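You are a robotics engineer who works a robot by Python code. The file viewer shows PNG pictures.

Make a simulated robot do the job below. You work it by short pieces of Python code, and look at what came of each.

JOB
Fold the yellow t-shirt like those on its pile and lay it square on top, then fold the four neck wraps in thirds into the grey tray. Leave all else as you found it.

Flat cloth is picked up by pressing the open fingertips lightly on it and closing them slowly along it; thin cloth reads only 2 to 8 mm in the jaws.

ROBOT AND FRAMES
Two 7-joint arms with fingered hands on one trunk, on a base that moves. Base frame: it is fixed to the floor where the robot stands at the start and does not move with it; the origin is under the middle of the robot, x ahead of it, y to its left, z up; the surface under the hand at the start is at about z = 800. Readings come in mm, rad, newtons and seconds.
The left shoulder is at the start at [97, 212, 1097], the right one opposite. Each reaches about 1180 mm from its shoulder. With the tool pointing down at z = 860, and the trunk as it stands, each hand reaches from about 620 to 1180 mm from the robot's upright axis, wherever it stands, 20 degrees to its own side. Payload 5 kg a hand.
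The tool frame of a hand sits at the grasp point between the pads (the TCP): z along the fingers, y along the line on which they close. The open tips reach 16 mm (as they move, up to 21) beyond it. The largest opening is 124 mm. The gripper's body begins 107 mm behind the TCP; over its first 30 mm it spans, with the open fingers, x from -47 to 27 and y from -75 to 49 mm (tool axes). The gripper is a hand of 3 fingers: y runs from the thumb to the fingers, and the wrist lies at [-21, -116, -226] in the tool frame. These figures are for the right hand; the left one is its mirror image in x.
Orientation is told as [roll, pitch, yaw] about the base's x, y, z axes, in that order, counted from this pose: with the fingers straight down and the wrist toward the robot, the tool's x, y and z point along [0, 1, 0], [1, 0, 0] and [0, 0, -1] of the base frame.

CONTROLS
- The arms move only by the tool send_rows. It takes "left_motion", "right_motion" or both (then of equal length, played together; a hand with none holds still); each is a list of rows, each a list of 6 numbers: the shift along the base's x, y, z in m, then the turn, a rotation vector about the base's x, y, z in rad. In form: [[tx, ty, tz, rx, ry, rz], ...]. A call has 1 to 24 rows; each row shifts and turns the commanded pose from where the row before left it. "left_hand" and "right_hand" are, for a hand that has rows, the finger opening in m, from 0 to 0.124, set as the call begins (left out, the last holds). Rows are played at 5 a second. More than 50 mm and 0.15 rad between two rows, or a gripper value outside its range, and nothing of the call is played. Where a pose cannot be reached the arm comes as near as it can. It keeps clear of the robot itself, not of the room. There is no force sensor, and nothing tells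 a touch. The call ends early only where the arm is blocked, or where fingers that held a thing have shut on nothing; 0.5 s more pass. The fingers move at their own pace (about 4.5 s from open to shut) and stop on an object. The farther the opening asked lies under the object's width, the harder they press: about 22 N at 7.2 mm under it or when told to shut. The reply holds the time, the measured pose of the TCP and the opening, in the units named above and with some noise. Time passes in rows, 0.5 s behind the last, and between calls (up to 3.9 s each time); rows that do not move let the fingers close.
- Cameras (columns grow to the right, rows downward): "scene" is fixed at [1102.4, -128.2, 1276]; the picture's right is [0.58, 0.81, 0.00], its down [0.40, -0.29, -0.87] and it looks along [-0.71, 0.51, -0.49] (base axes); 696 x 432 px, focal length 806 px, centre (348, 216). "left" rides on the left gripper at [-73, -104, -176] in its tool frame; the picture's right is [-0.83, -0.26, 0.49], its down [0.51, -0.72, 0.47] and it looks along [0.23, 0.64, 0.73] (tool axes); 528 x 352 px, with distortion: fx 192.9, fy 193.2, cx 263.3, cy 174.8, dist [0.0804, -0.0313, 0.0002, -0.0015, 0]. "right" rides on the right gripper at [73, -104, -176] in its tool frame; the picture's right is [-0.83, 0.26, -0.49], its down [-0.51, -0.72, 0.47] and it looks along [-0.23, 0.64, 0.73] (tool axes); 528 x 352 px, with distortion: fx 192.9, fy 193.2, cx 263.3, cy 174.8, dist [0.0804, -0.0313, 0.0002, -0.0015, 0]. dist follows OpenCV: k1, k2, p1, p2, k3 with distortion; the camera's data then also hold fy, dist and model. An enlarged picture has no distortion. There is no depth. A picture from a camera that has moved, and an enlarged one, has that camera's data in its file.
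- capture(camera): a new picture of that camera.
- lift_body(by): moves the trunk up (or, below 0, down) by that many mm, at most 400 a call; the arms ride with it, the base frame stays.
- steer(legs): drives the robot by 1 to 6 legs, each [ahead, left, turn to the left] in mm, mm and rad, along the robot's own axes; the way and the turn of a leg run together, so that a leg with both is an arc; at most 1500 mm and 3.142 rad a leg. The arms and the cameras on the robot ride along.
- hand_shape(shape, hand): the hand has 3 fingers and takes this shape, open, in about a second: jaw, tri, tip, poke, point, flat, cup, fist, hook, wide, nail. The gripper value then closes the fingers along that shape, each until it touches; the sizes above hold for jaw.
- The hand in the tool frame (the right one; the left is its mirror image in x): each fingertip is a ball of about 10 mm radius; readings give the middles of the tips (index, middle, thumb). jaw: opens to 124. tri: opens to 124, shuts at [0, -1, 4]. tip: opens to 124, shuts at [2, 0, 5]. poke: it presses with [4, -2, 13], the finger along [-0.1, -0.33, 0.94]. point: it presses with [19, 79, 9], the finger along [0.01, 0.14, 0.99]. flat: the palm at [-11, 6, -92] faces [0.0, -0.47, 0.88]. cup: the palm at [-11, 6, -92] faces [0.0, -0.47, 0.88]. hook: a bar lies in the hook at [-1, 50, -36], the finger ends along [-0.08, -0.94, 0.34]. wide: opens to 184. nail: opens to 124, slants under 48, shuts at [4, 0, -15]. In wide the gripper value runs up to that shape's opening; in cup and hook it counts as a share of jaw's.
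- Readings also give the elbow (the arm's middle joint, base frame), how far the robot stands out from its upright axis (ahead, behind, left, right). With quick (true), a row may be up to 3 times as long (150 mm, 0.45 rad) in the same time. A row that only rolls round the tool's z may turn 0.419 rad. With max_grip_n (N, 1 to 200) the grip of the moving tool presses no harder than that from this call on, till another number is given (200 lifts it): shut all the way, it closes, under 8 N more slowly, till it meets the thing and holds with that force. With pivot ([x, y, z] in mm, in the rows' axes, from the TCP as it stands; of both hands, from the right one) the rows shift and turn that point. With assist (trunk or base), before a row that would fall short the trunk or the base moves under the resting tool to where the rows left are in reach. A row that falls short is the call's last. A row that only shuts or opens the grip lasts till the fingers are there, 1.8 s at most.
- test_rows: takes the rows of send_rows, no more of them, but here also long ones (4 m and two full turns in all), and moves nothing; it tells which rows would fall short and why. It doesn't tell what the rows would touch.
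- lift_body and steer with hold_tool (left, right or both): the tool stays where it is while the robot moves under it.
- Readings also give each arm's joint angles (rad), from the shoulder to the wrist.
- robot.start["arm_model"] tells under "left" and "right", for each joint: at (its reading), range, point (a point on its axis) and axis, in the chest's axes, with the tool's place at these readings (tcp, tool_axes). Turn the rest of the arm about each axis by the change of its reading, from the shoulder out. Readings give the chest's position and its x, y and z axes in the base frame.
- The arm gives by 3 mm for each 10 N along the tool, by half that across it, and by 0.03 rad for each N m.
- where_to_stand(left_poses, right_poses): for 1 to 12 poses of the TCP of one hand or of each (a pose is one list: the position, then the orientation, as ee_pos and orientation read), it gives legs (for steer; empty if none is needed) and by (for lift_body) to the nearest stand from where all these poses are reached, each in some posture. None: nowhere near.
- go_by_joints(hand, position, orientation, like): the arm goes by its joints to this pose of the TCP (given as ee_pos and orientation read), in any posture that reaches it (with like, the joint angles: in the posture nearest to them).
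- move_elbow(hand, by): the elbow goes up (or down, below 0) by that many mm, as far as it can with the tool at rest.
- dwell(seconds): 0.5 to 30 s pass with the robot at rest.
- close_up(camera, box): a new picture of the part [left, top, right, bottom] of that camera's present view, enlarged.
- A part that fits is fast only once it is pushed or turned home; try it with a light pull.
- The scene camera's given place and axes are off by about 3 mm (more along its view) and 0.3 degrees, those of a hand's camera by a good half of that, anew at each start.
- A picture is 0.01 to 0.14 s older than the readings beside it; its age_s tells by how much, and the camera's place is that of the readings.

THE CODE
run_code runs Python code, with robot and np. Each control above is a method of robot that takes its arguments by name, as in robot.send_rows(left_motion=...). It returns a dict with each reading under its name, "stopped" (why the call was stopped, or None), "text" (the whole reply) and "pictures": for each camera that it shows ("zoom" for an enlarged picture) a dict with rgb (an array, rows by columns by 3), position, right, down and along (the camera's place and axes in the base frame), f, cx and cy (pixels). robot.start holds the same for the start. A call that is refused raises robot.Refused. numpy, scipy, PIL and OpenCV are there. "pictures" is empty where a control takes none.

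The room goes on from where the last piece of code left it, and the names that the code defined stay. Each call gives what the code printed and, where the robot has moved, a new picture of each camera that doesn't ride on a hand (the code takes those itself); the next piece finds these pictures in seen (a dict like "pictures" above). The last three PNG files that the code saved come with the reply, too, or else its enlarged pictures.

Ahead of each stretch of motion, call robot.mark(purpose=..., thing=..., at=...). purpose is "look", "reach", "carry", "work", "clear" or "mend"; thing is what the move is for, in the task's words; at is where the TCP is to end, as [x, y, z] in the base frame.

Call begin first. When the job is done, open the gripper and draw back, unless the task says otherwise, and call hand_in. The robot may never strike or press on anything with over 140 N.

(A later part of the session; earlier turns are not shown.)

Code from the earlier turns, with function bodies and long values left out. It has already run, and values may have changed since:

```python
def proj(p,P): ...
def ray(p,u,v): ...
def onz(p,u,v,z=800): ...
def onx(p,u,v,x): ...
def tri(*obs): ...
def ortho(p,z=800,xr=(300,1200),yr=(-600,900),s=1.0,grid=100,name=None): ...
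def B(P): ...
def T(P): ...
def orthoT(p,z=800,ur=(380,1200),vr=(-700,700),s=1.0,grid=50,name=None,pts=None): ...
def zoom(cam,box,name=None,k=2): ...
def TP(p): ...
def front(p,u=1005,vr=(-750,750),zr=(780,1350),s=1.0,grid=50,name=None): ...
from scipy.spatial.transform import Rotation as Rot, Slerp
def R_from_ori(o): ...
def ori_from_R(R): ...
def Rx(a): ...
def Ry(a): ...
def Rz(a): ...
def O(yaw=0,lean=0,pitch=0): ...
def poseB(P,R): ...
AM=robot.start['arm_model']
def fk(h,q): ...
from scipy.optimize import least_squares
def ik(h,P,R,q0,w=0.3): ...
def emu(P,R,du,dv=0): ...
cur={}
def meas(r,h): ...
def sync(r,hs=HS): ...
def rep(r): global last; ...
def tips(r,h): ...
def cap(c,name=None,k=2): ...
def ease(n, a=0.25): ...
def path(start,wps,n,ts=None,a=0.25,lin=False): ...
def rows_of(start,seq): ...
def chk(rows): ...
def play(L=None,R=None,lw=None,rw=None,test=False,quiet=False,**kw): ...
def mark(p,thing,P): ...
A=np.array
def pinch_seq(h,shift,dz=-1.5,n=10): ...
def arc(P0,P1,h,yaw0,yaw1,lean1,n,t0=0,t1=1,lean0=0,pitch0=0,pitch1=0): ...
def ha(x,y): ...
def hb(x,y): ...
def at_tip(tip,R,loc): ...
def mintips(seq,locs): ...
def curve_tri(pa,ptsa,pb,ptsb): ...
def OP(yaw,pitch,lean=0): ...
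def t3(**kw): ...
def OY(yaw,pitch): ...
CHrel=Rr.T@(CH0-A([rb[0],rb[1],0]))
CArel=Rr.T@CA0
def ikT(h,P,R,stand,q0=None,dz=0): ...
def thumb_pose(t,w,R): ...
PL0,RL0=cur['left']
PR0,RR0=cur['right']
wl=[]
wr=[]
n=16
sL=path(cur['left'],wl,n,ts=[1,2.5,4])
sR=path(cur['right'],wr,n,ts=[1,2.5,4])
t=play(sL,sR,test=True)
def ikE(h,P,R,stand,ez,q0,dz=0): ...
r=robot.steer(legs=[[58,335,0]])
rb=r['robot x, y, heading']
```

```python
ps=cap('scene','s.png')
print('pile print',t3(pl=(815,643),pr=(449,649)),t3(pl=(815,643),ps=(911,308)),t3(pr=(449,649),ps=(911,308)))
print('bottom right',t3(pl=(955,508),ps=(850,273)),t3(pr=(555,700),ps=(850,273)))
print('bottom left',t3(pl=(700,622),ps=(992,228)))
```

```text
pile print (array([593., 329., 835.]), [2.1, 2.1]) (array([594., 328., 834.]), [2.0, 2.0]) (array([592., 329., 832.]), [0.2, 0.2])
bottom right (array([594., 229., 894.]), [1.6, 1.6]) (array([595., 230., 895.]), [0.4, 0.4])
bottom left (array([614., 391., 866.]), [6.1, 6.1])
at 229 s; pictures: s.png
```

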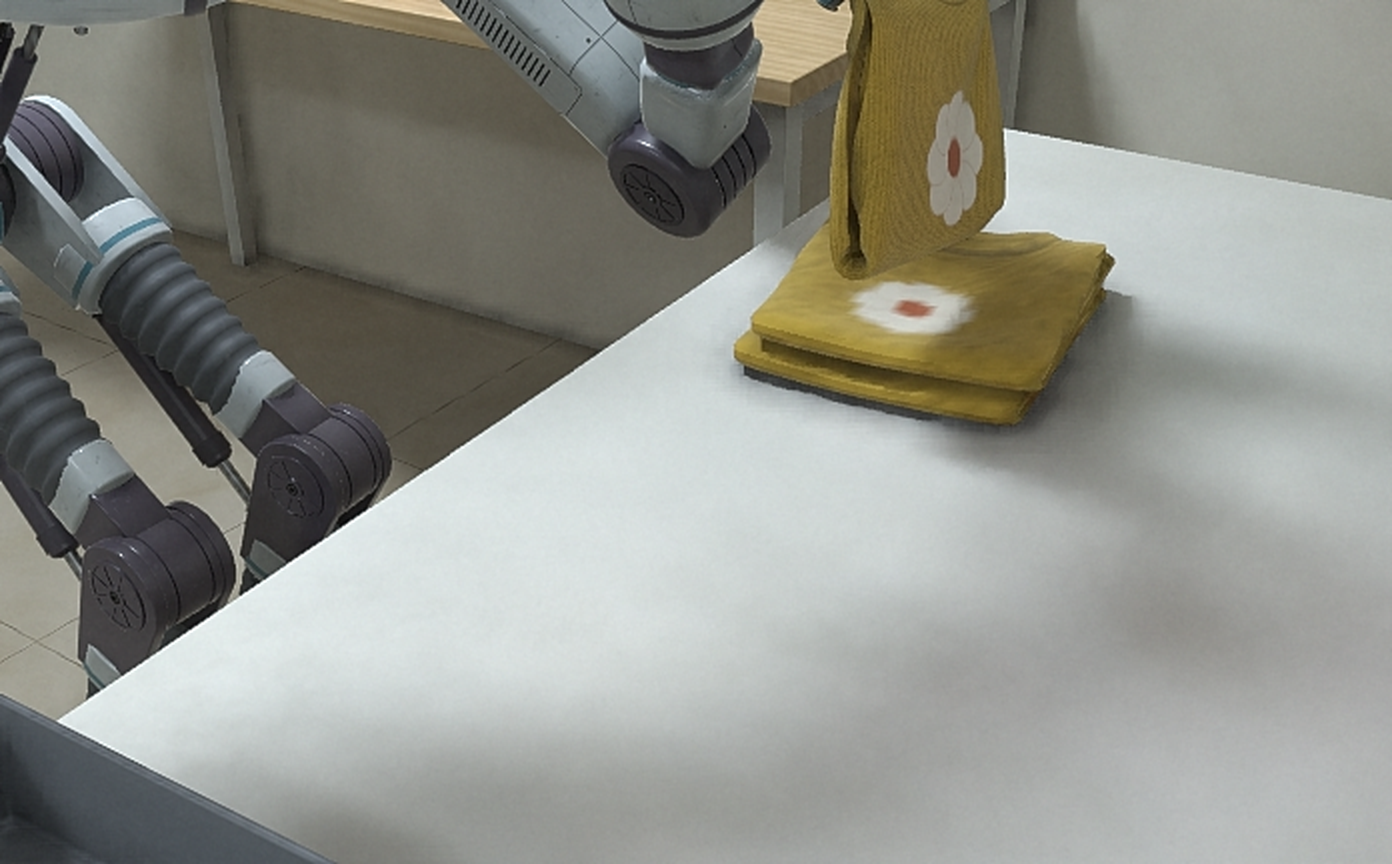

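```python
PLh,RLh=cur['left'];PRh,RRh=cur['right']
dP=A([-0.148,0.989,0]);cP=A([0.989,0.148,0])
Lfin=A([645,449,852.]);Rfin=A([517,422,850.])
L1=Lfin-dP*150;L1[2]=1058;R1=Rfin-dP*150;R1[2]=1047
M0=(PLh+PRh)/2;M1=(L1+R1)/2;hL=PLh-M0
a0=np.degrees(np.arctan2(hL[1],hL[0]));h1=L1-M1;a1=np.degrees(np.arctan2(h1[1],h1[0]));print(a0,a1,np.linalg.norm(hL)*2,np.linalg.norm(h1)*2)
n=15;sL=[];sR=[]
for s in ease(n,0.25):
    M=M0+(M1-M0)*s;h=Rz((a1-a0)*s)@hL;h[2]=hL[2]+(h1[2]-hL[2])*s
    sL.append((M+h,Rz(-75*s)@RLh));sR.append((M-h,Rz(-72*s)@RRh))
t=play(sL,sR,test=True)
```

```text
90.86093996102035 11.911215431971595 131.7817513922167 131.27833027579229
{'left': (np.float64(12.2), np.float64(0.107)), 'right': (np.float64(5.0), np.float64(0.102))}
every row is in reach
left fingertips at the last pose, as now bent (base frame): [[497.0, 526.0, 1059.0], [512.0, 543.0, 1057.0], [491.0, 544.0, 1045.0]]
right fingertips at the last pose, as now bent (base frame): [[397.0, 470.0, 1049.0], [399.0, 448.0, 1040.0], [380.0, 466.0, 1034.0]]
at 229 s; pictures: scene
```

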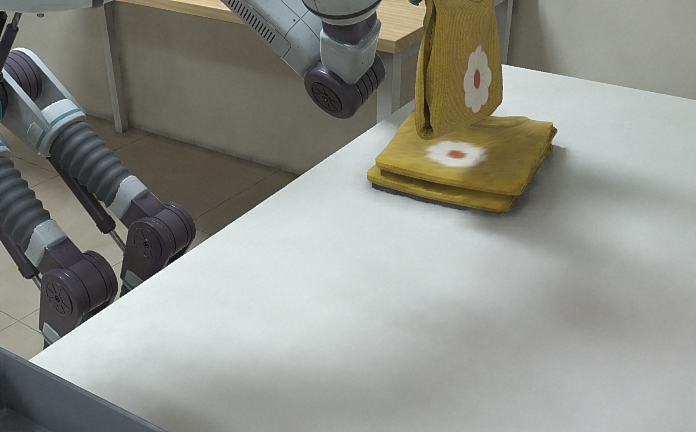

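```python
mark('carry','yellow t-shirt onto its pile',L1)
r=robot.move_elbow(hand='left',by=260); rep(r)
t=play(sL,sR,test=True)
if 'every row is in reach' in t['text']:
    r=play(sL,sR); print(r['left_fingertips'],r['right_fingertips'])
    pl=cap('left','l.png'); pr=cap('right','r.png'); ps=cap('scene','s.png')
```

```text
t 231.3 stopped: None
  left [ 568.7  401.  1059. ] err [ 0.3 -0.6 -0.1] [ 0.2 -0.  -0.2] w 0.0 elb [ 263.  846. 1035.] q [ 1.99  0.76 -1.19  2.28  0.28 -1.54  1.28]
  right [ 570.5  269.5 1056.8] err [ 0.1 -0.3  0. ] [0. 0. 0.] w 0.0 elb [ 177. -274. 1167.] q [ 2.48  1.02 -1.83  1.93  2.44 -0.21 -0.35]
{'left': (np.float64(12.2), np.float64(0.107)), 'right': (np.float64(5.0), np.float64(0.102))}
every row is in reach
left fingertips at the last pose, as now bent (base frame): [[497.0, 526.0, 1059.0], [512.0, 543.0, 1057.0], [491.0, 544.0, 1045.0]]
right fingertips at the last pose, as now bent (base frame): [[397.0, 470.0, 1049.0], [399.0, 448.0, 1040.0], [380.0, 466.0, 1034.0]]
t 238.9 stopped: None
  left [ 667.7  300.5 1058.2] err [ 0.  -0.2  0.2] [-0.3  0.1 -0.1] w 0.0 elb [ 299.  793. 1022.] q [ 1.96  0.63 -1.08  1.46  2.18 -0.79 -0.8 ]
  right [ 537.7  273.3 1047.4] err [-1.  -0.2  0.4] [ 0.  -0.1  0.3] w 0.0 elb [249.  25. 779.] q [ 1.39  0.23 -0.63  2.32 -0.35 -1.84  1.05]
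[[-10.0, 7.9, 4.5], [14.5, 1.9, 2.9], [-3.2, -14.2, 3.8]] [[6.5, 6.8, 6.0], [-14.9, 8.2, 6.1], [-3.4, -14.2, 3.9]]
at 240 s; pictures: scene, l.png, r.png, s.png
```

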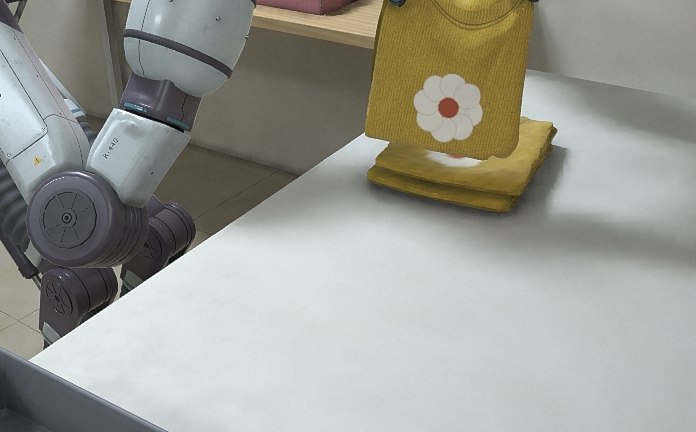

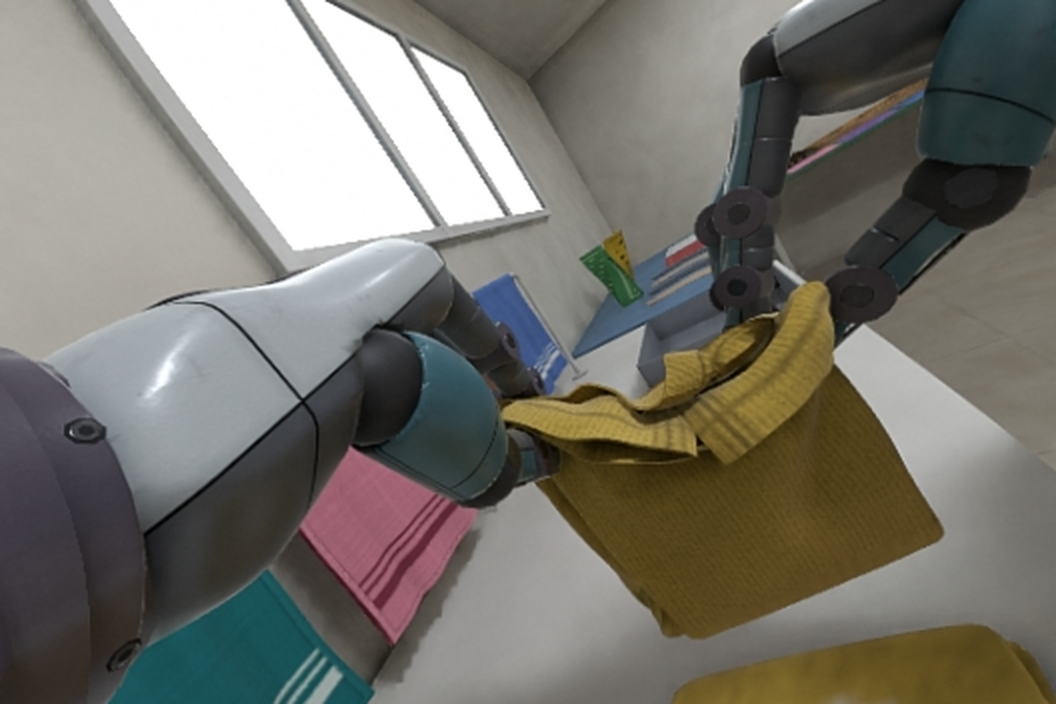

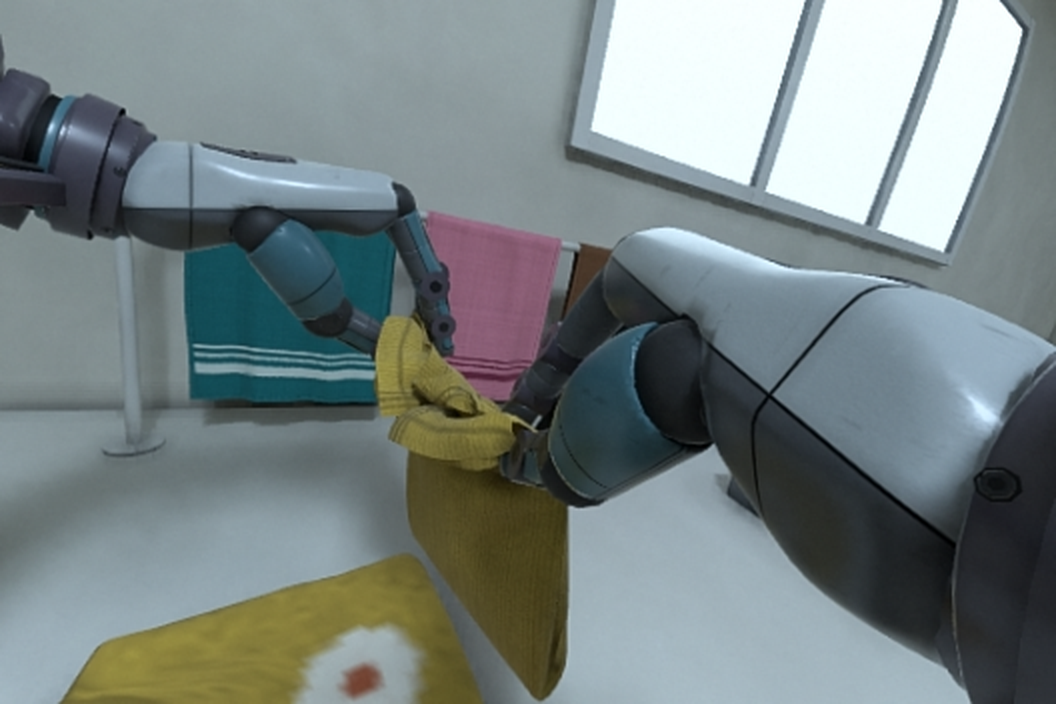

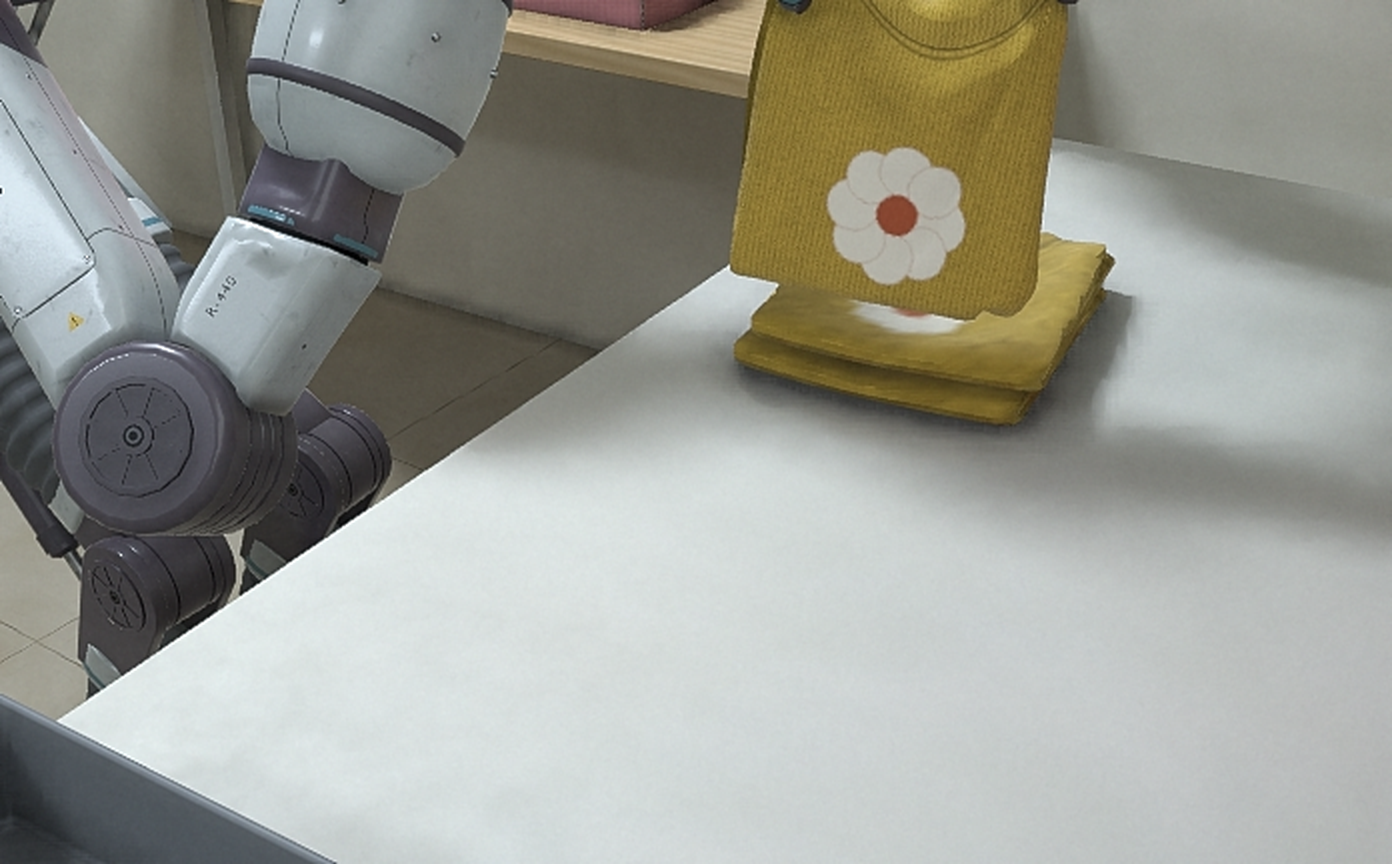

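```python
print('near',t3(pl=(942,535),ps=(733,270)),t3(pr=(543,697),ps=(733,270)),t3(pr=(543,697),pl=(942,535)))
print('far',t3(pl=(680,636),ps=(1022,312)))
print('pile near fold corner',t3(pl=(985,628),ps=(755,318)),'far',t3(pl=(676,692),pr=(415,553)),t3(pr=(415,553),ps=(1043,378)))
```

```text
near (array([516., 232., 877.]), [0.3, 0.3]) (array([515., 237., 876.]), [2.4, 2.4]) (array([516., 239., 882.]), [2.2, 2.2])
far (array([679., 274., 872.]), [5.4, 5.4])
pile near fold corner (array([519., 256., 836.]), [0.9, 0.9]) far (array([694., 285., 837.]), [2.4, 2.4]) (array([699., 285., 830.]), [0.1, 0.1])
at 240 s; pictures: none, as the robot has not moved
```

```python
Lfin=A([646,447,857.]);Rfin=A([517,424,857.])
RLf=OY(-79,54);RRf=OY(-15,54)
RLa,RRa=cur['left'][1],cur['right'][1]
def slerp(Ra,Rb,f): return Slerp([0,1],Rot.from_matrix([Ra,Rb]))(f).as_matrix()
wl=[];wr=[]
for s,z,du,f,tilt in [(32,1005,5,0.05,4),(70,992,4,0.25,4),(112,958,2,0.55,3),(148,918,1,0.8,1),(166,886,0,0.93,0)]:
    o=-dP*(176-s)+cP*du
    pL=Lfin+o;pL[2]=z+tilt;pR=Rfin+o;pR[2]=z-tilt
    wl.append((pL,slerp(RLa,RLf,f)));wr.append((pR,slerp(RRa,RRf,f)))
n=18
ts=[50,92,145,198,235]
sL=path(cur['left'],wl,n,ts=ts);sR=path(cur['right'],wr,n,ts=ts)
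t=play(sL,sR,test=True)
if 'every row is in reach' in t['text']:
    mark('carry','yellow t-shirt onto its pile',Lfin)
    r=play(sL,sR); print(r['left_fingertips'],r['right_fingertips'])
    pl=cap('left','l.png'); pr=cap('right','r.png'); zp=zoom('scene',[330,30,600,230],'zp.png')
```

```text
{'left': (np.float64(18.4), np.float64(0.023)), 'right': (np.float64(17.8), np.float64(0.043))}
every row is in reach
left fingertips at the last pose, as now bent (base frame): [[422.0, 642.0, 890.0], [440.0, 661.0, 886.0], [420.0, 658.0, 873.0]]
right fingertips at the last pose, as now bent (base frame): [[323.0, 592.0, 888.0], [327.0, 569.0, 888.0], [310.0, 580.0, 872.0]]
t 243.6 stopped: None
  left [647.4 436.9 886. ] err [-0.1 -0.2  0. ] [ 0.  -0.   0.1] w 0.0 elb [205. 834. 875.] q [ 1.49  0.72 -0.77  1.39  2.47 -0.97 -1.37]
  right [518.8 414.7 885.9] err [ 0.3  0.6 -0.1] [ 0.1 -0.2  0.1] w 0.0 elb [216.  61. 738.] q [ 1.31  0.18 -1.15  2.07 -0.85 -1.73  1.1 ]
[[-9.8, 7.3, 6.3], [14.5, 1.9, 2.9], [-3.2, -14.2, 3.8]] [[6.5, 6.8, 6.0], [-14.8, 8.1, 6.4], [-1.0, -13.9, 4.2]]
at 244 s; pictures: scene, l.png, r.png, zp.png
```

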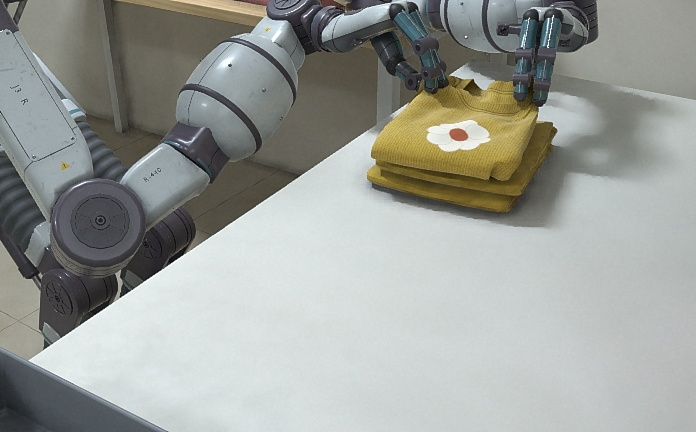

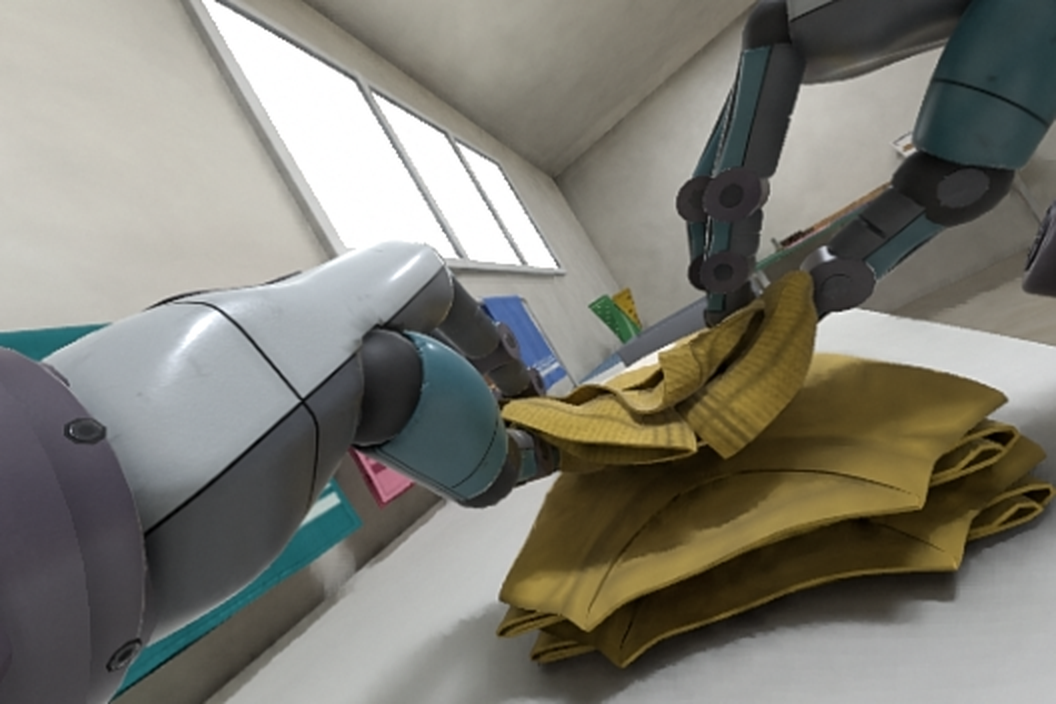

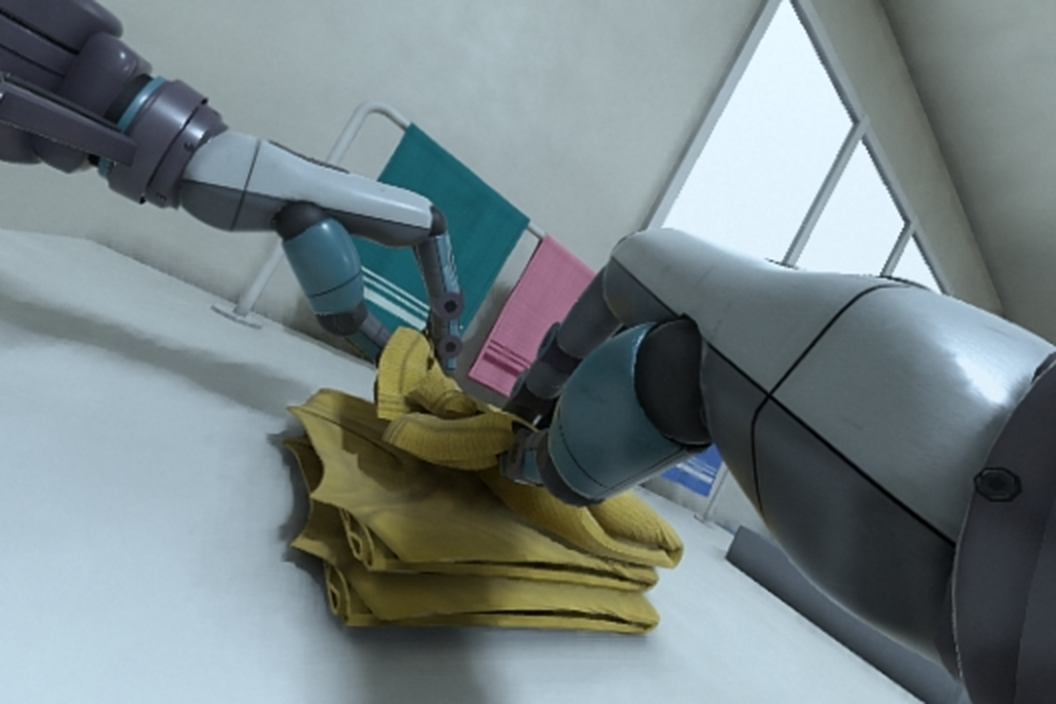

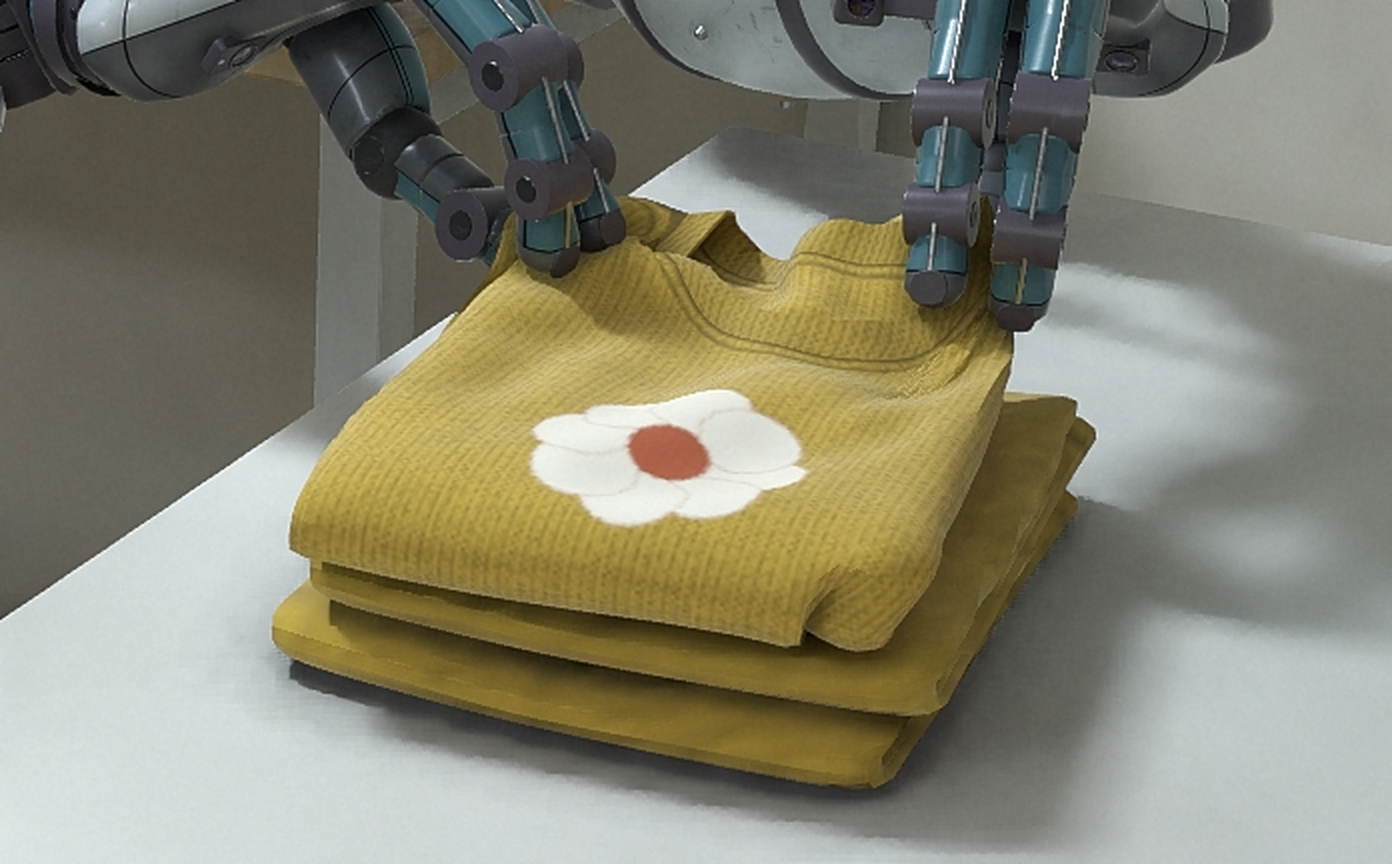

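```python
zr=zoom('right',[130,160,380,330],'zr.png')
orthoT(zp,840,(460,720),(220,520),3,grid=20,name='o.png');
print('near fold',t3(zp=(292,540),pr=(683,552)),'pile',t3(zp=(312,580),pr=(658,577)))
print('far fold',[np.round(T(onz(zp,880/2,648/2,z))) for z in (830,835,840)],[np.round(T(onz(zp,800/2,645/2,z))) for z in (830,835,840)],'pile far',[np.round(T(onz(zp,935/2,712/2,z))) for z in (815,820,825)])
print('pile collar tips',t3(pl=(920,508),pr=(312,497)),t3(pl=(590,628),pr=(290,408)))
print('our flap tips',t3(pl=(728,458),pr=(383,440)),t3(pl=(695,452),pr=(378,417)))
```

```text
near fold (array([525., 231., 853.]), [1.2, 1.2]) pile (array([521., 251., 831.]), [1.5, 1.5])
far fold [array([676., 298., 830.]), array([679., 288., 835.]), array([683., 279., 840.])] [array([656., 288., 830.]), array([660., 278., 835.]), array([663., 269., 840.])] pile far [array([694., 297., 815.]), array([697., 288., 820.]), array([700., 279., 825.])]
pile collar tips (array([520., 495., 826.]), [3.2, 3.2]) (array([616., 513., 828.]), [2.6, 2.6])
our flap tips (array([558., 470., 846.]), [2.1, 2.1]) (array([565., 477., 854.]), [2.0, 2.0])
at 244 s; pictures: zr.png, o.png
```

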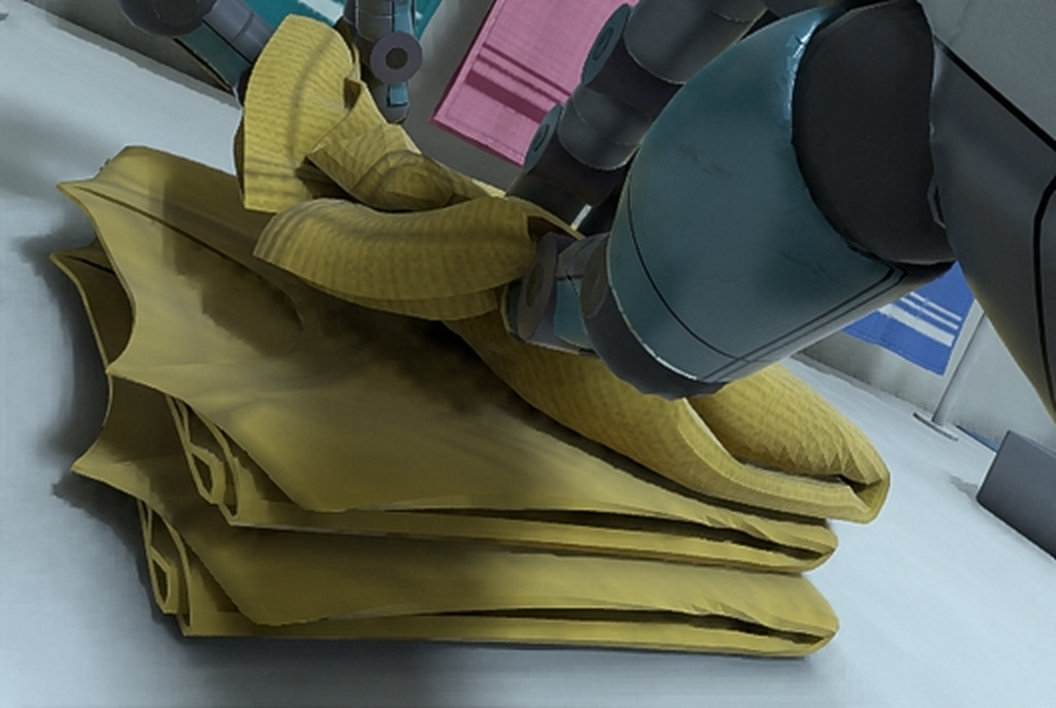

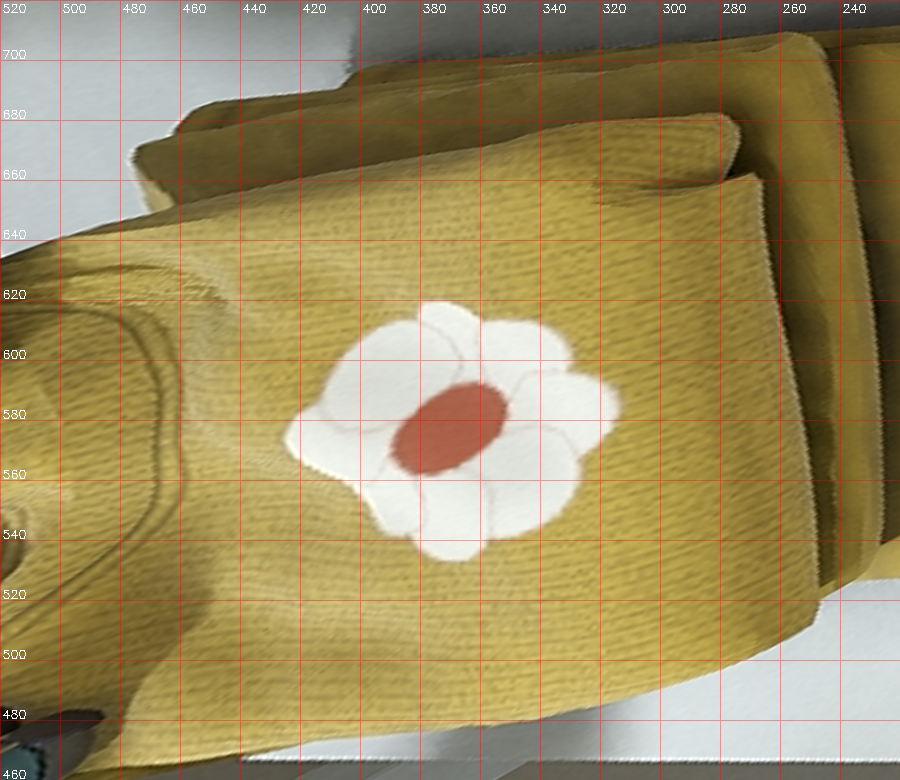

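```python
mark('carry','yellow t-shirt onto its pile',Lfin+dP*12)
r=robot.move_elbow(hand='left',by=65); rep(r)
Lf2=Lfin+dP*13-cP*2;Rf2=Rfin+dP*19-cP*2
sL=path(cur['left'],[(Lf2-dP*5+A([0,0,16]),RLf),(Lf2,RLf)],7);sR=path(cur['right'],[(Rf2-dP*6+A([0,0,16]),RRf),(Rf2,RRf)],7)
t=play(sL,sR,test=True)
if 'every row is in reach' in t['text']:
    r=play(sL,sR); print(np.round(tips(r,'left')),np.round(tips(r,'right')))
    zl=zoom('left',[200,130,528,352],'zl.png'); zr=zoom('right',[100,150,380,335],'zr.png'); zp=zoom('scene',[330,30,600,230],'zp.png')
```

```text
t 245.5 stopped: None
  left [647.3 437.  886.1] err [-0.2 -0.1  0.1] [ 0.1 -0.1  0. ] w 0.0 elb [213. 863. 936.] q [ 1.67  0.81 -1.09  1.39  2.77 -0.89 -1.55]
  right [518.7 414.6 886.2] err [0.2 0.5 0.2] [ 0.1 -0.2  0.1] w 0.0 elb [216.  61. 738.] q [ 1.31  0.18 -1.15  2.07 -0.85 -1.73  1.09]
{'left': (np.float64(7.0), np.float64(0.005)), 'right': (np.float64(7.9), np.float64(0.01))}
every row is in reach
left fingertips at the last pose, as now bent (base frame): [[408.0, 660.0, 860.0], [426.0, 679.0, 857.0], [406.0, 676.0, 844.0]]
right fingertips at the last pose, as now bent (base frame): [[306.0, 616.0, 859.0], [310.0, 594.0, 860.0], [294.0, 605.0, 843.0]]
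t 247.8 stopped: None
  left [641.8 459.4 859.2] err [-0.3 -0.1  2.2] [-0.3  0.1 -0.2] w 0.0 elb [195. 849. 884.] q [ 1.5   0.76 -0.86  1.35  2.62 -0.99 -1.5 ]
  right [511.3 443.1 859.2] err [-0.9  0.7  2.2] [ 0.1  0.  -0.1] w 0.0 elb [210.  80. 731.] q [ 1.29  0.14 -1.21  2.   -0.91 -1.74  1.12]
[[634. 448. 863.]
 [657. 459. 859.]
 [638. 464. 845.]] [[522. 448. 862.]
 [517. 426. 862.]
 [507. 442. 847.]]
at 248 s; pictures: scene, zl.png, zr.png, zp.png
```

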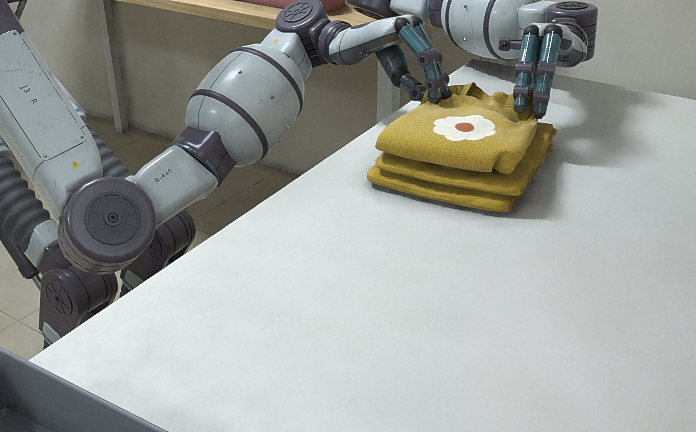

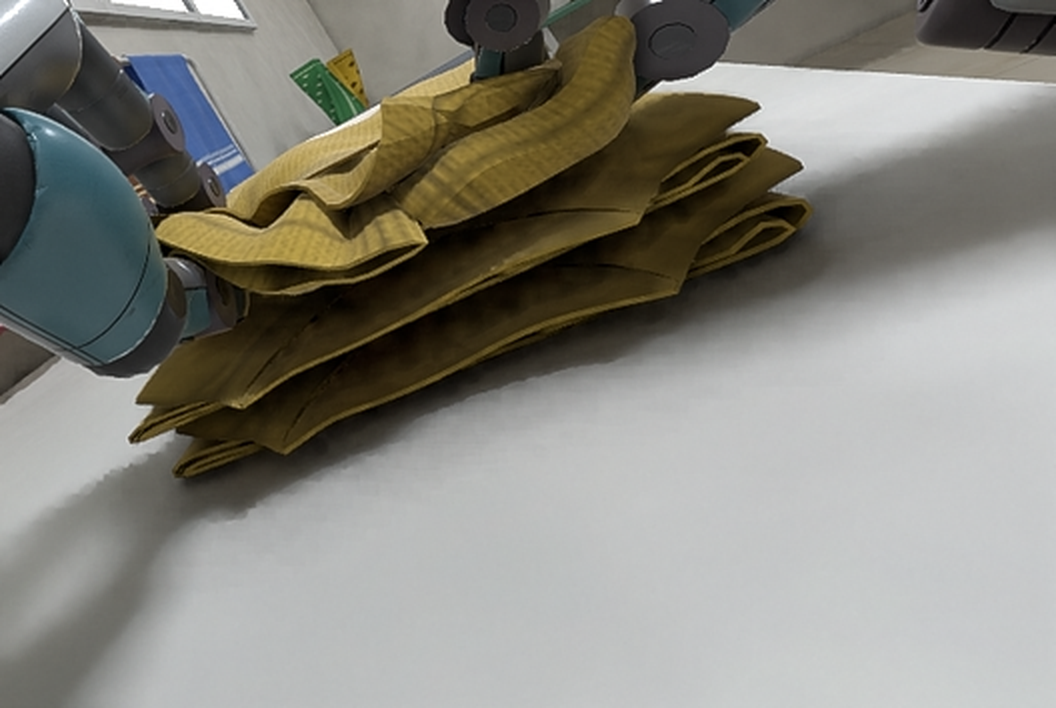

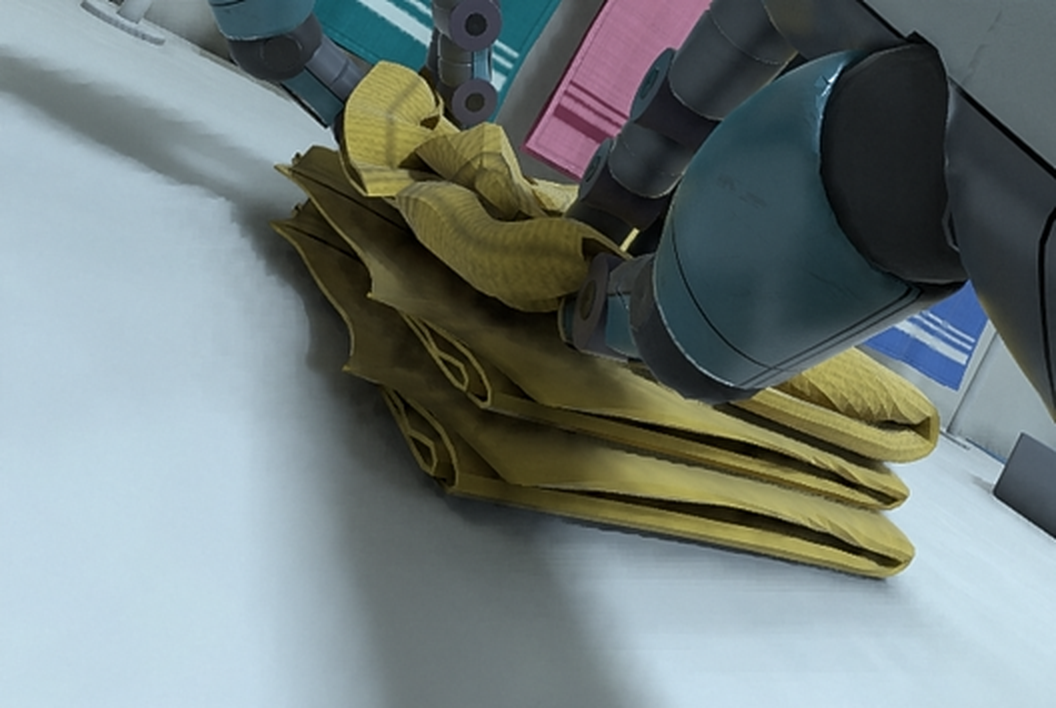

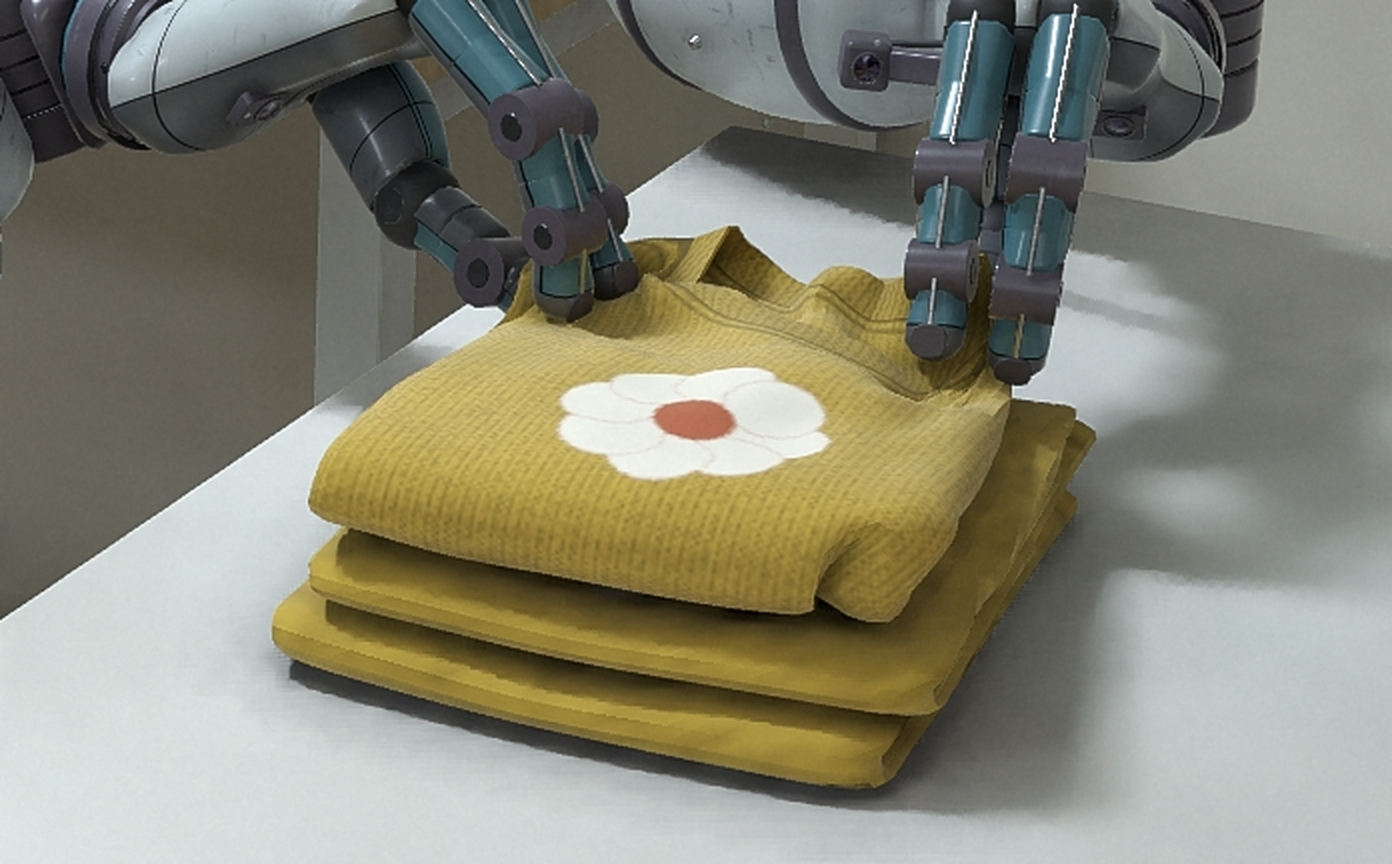

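```python
print('near fold',t3(zp=(310,495),zr=(937,428)),'pile',t3(zp=(310,575),zr=(908,490)))
print('far fold',[np.round(T(onz(zp,885/2,620/2,z))) for z in (835,840)],[np.round(T(onz(zp,810/2,612/2,z))) for z in (835,840)])
print('flap tip',t3(zl=(427,240),zr=(365,195)))
for pt in [(643,27),(500,10),(715,0)]: print(np.round(T(onz(ps,pt[0]/2,pt[1]/2,791))))
zl2=zoom('left',[300,130,410,215],'zl2.png'); zr2=zoom('right',[180,160,290,245],'zr2.png')
```

```text
near fold (array([519., 252., 858.]), [2.2, 2.2]) pile (array([518., 255., 831.]), [1.5, 1.5])
far fold [array([674., 305., 835.]), array([677., 296., 840.])] [array([654., 299., 835.]), array([657., 289., 840.])]
flap tip (array([559., 500., 840.]), [1.9, 1.9])
[  6. 913. 791.]
[-169.  888.  791.]
[  16. 1051.  791.]
at 248 s; pictures: zl2.png, zr2.png
```

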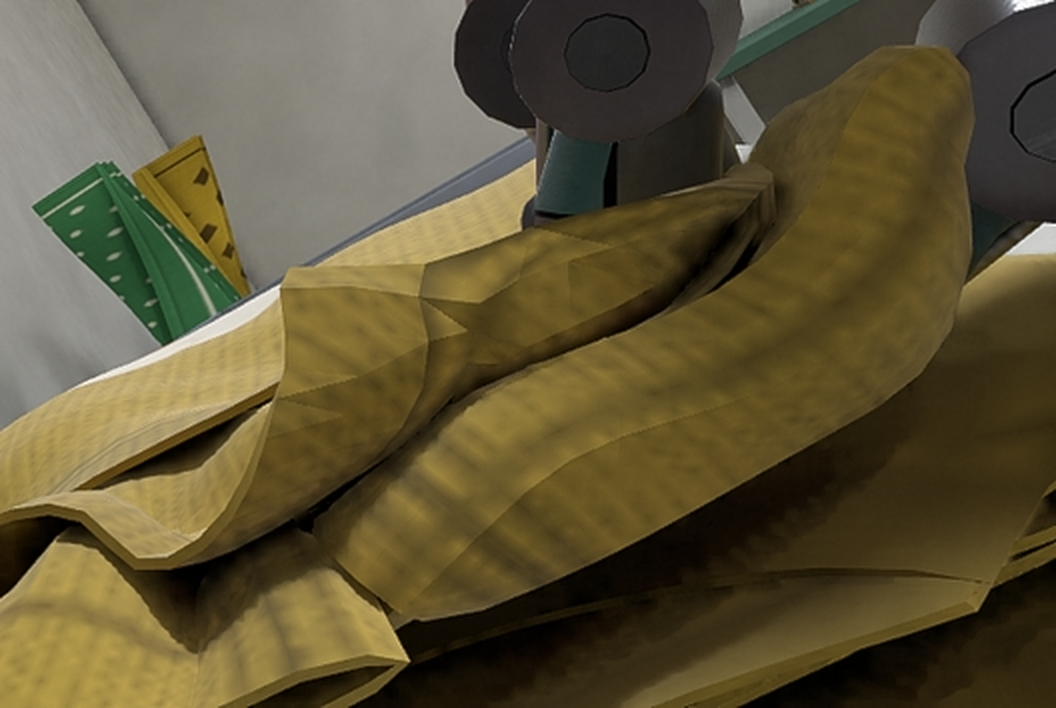

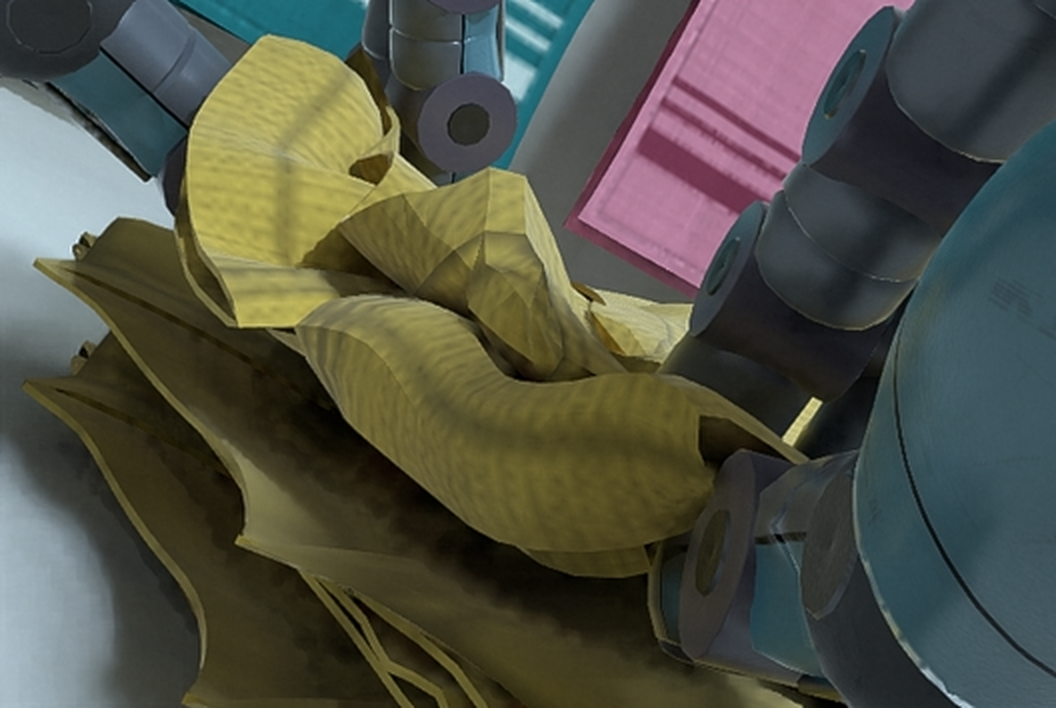

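```python
n=13
PL,RLc=cur['left'];PR,RRc=cur['right']
l1=PL+RLc[:,1]*12+A([0,0,3.]);r1=PR+RRc[:,1]*12+A([0,0,3.])
sL=path(cur['left'],[(l1,RLc),(l1+dP*48+A([0,0,1]),RLc),(l1+dP*72+A([0,0,18]),OY(-76,50))],n,ts=[0.36,0.78,1],a=0.1)
sR=path(cur['right'],[(r1,RRc),(r1+A([0,48,1]),OY(-10,54)),(r1+A([-14,72,16]),OY(-4,54))],n,ts=[0.36,0.78,1],a=0.1)
t=play(sL,sR,test=True)
if 'every row is in reach' in t['text']:
    mark('clear','yellow t-shirt',sL[-1][0])
    r=play(sL,sR,lw=26,rw=26); print(np.round(tips(r,'left')),np.round(tips(r,'right')))
    zl=zoom('left',[200,130,528,352],'zl.png'); zr=zoom('right',[150,150,430,335],'zr.png'); zp=zoom('scene',[330,30,600,230],'zp.png')
```

```text
{'left': (np.float64(12.4), np.float64(0.033)), 'right': (np.float64(13.2), np.float64(0.039))}
every row is in reach
left fingertips at the last pose, as now bent (base frame): [[376.0, 715.0, 891.0], [392.0, 735.0, 888.0], [372.0, 732.0, 875.0]]
right fingertips at the last pose, as now bent (base frame): [[271.0, 679.0, 888.0], [278.0, 658.0, 888.0], [261.0, 666.0, 873.0]]
t 249.9 stopped: stopped in row 5 (left hand): the arm was blocked; the commanded pose is now the measured one
  left [644.5 457.4 871.3] err [ 11.7 -66.4 -16.4] [-3.7 -1.2 -2.9] w 26.9 elb [198. 847. 885.] q [ 1.51  0.76 -0.83  1.36  2.58 -0.99 -1.47]
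  right [517.5 441.3 867.1] err [ 12.4 -71.4 -18.6] [  0.1   0.2 -11. ] w 27.0 elb [214.  82. 734.] q [ 1.3   0.14 -1.19  2.   -0.89 -1.73  1.1 ]
clock: 249.9
left_ee_pos: [414.5, 672.9, 871.3]
left_orientation: [0.011, -0.941, -0.984]
left_width: 26.9
left_shape: jaw
left_fingertips: [[-7.6, 22.7, 4.9], [15.3, 22.6, 5.3], [0.3, -24.1, 3.9]]
left_joint angles: [1.508, 0.757, -0.834, 1.363, 2.578, -0.986, -1.468]
left_elbow: [-148.8, 857.0, 885.0]
right_ee_pos: [303.9, 608.4, 867.1]
right_orientation: [0.003, -0.939, 0.138]
right_width: 27.0
right_shape: jaw
right_fingertips: [[8.8, 22.4, 4.8], [-14.7, 22.7, 5.4], [0.8, -23.1, 3.4]]
right_joint angles: [1.304, 0.138, -1.194, 2.004, -0.894, -1.731, 1.105]
right_elbow: [165.0, 159.0, 733.8]
left joints allow a turn about the tool's z of: [1.92, -1.571]
right joints allow a turn about the tool's z of: [1.396, -5.585]
trunk travel left (down, up): [-287.0, 277.0]
robot x, y, heading: [-307.0, 219.8, 0.403]
stands out: [870.0, 300.0, 620.0, 330.0]
chest position: [-233.0, 254.2, 1108.9]
chest axes: [[0.7474, 0.3205, -0.5819], [-0.3941, 0.9191, 0.0001], [0.5349, 0.2293, 0.8132]]
stopped in row 5 (left hand): the arm was blocked; the commanded pose is now the measured one
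[[640. 439. 887.]
 [663. 443. 887.]
 [643. 468. 850.]] [[536. 445. 882.]
 [531. 422. 882.]
 [507. 445. 846.]]
at 250 s; pictures: scene, zl.png, zr.png, zp.png
```

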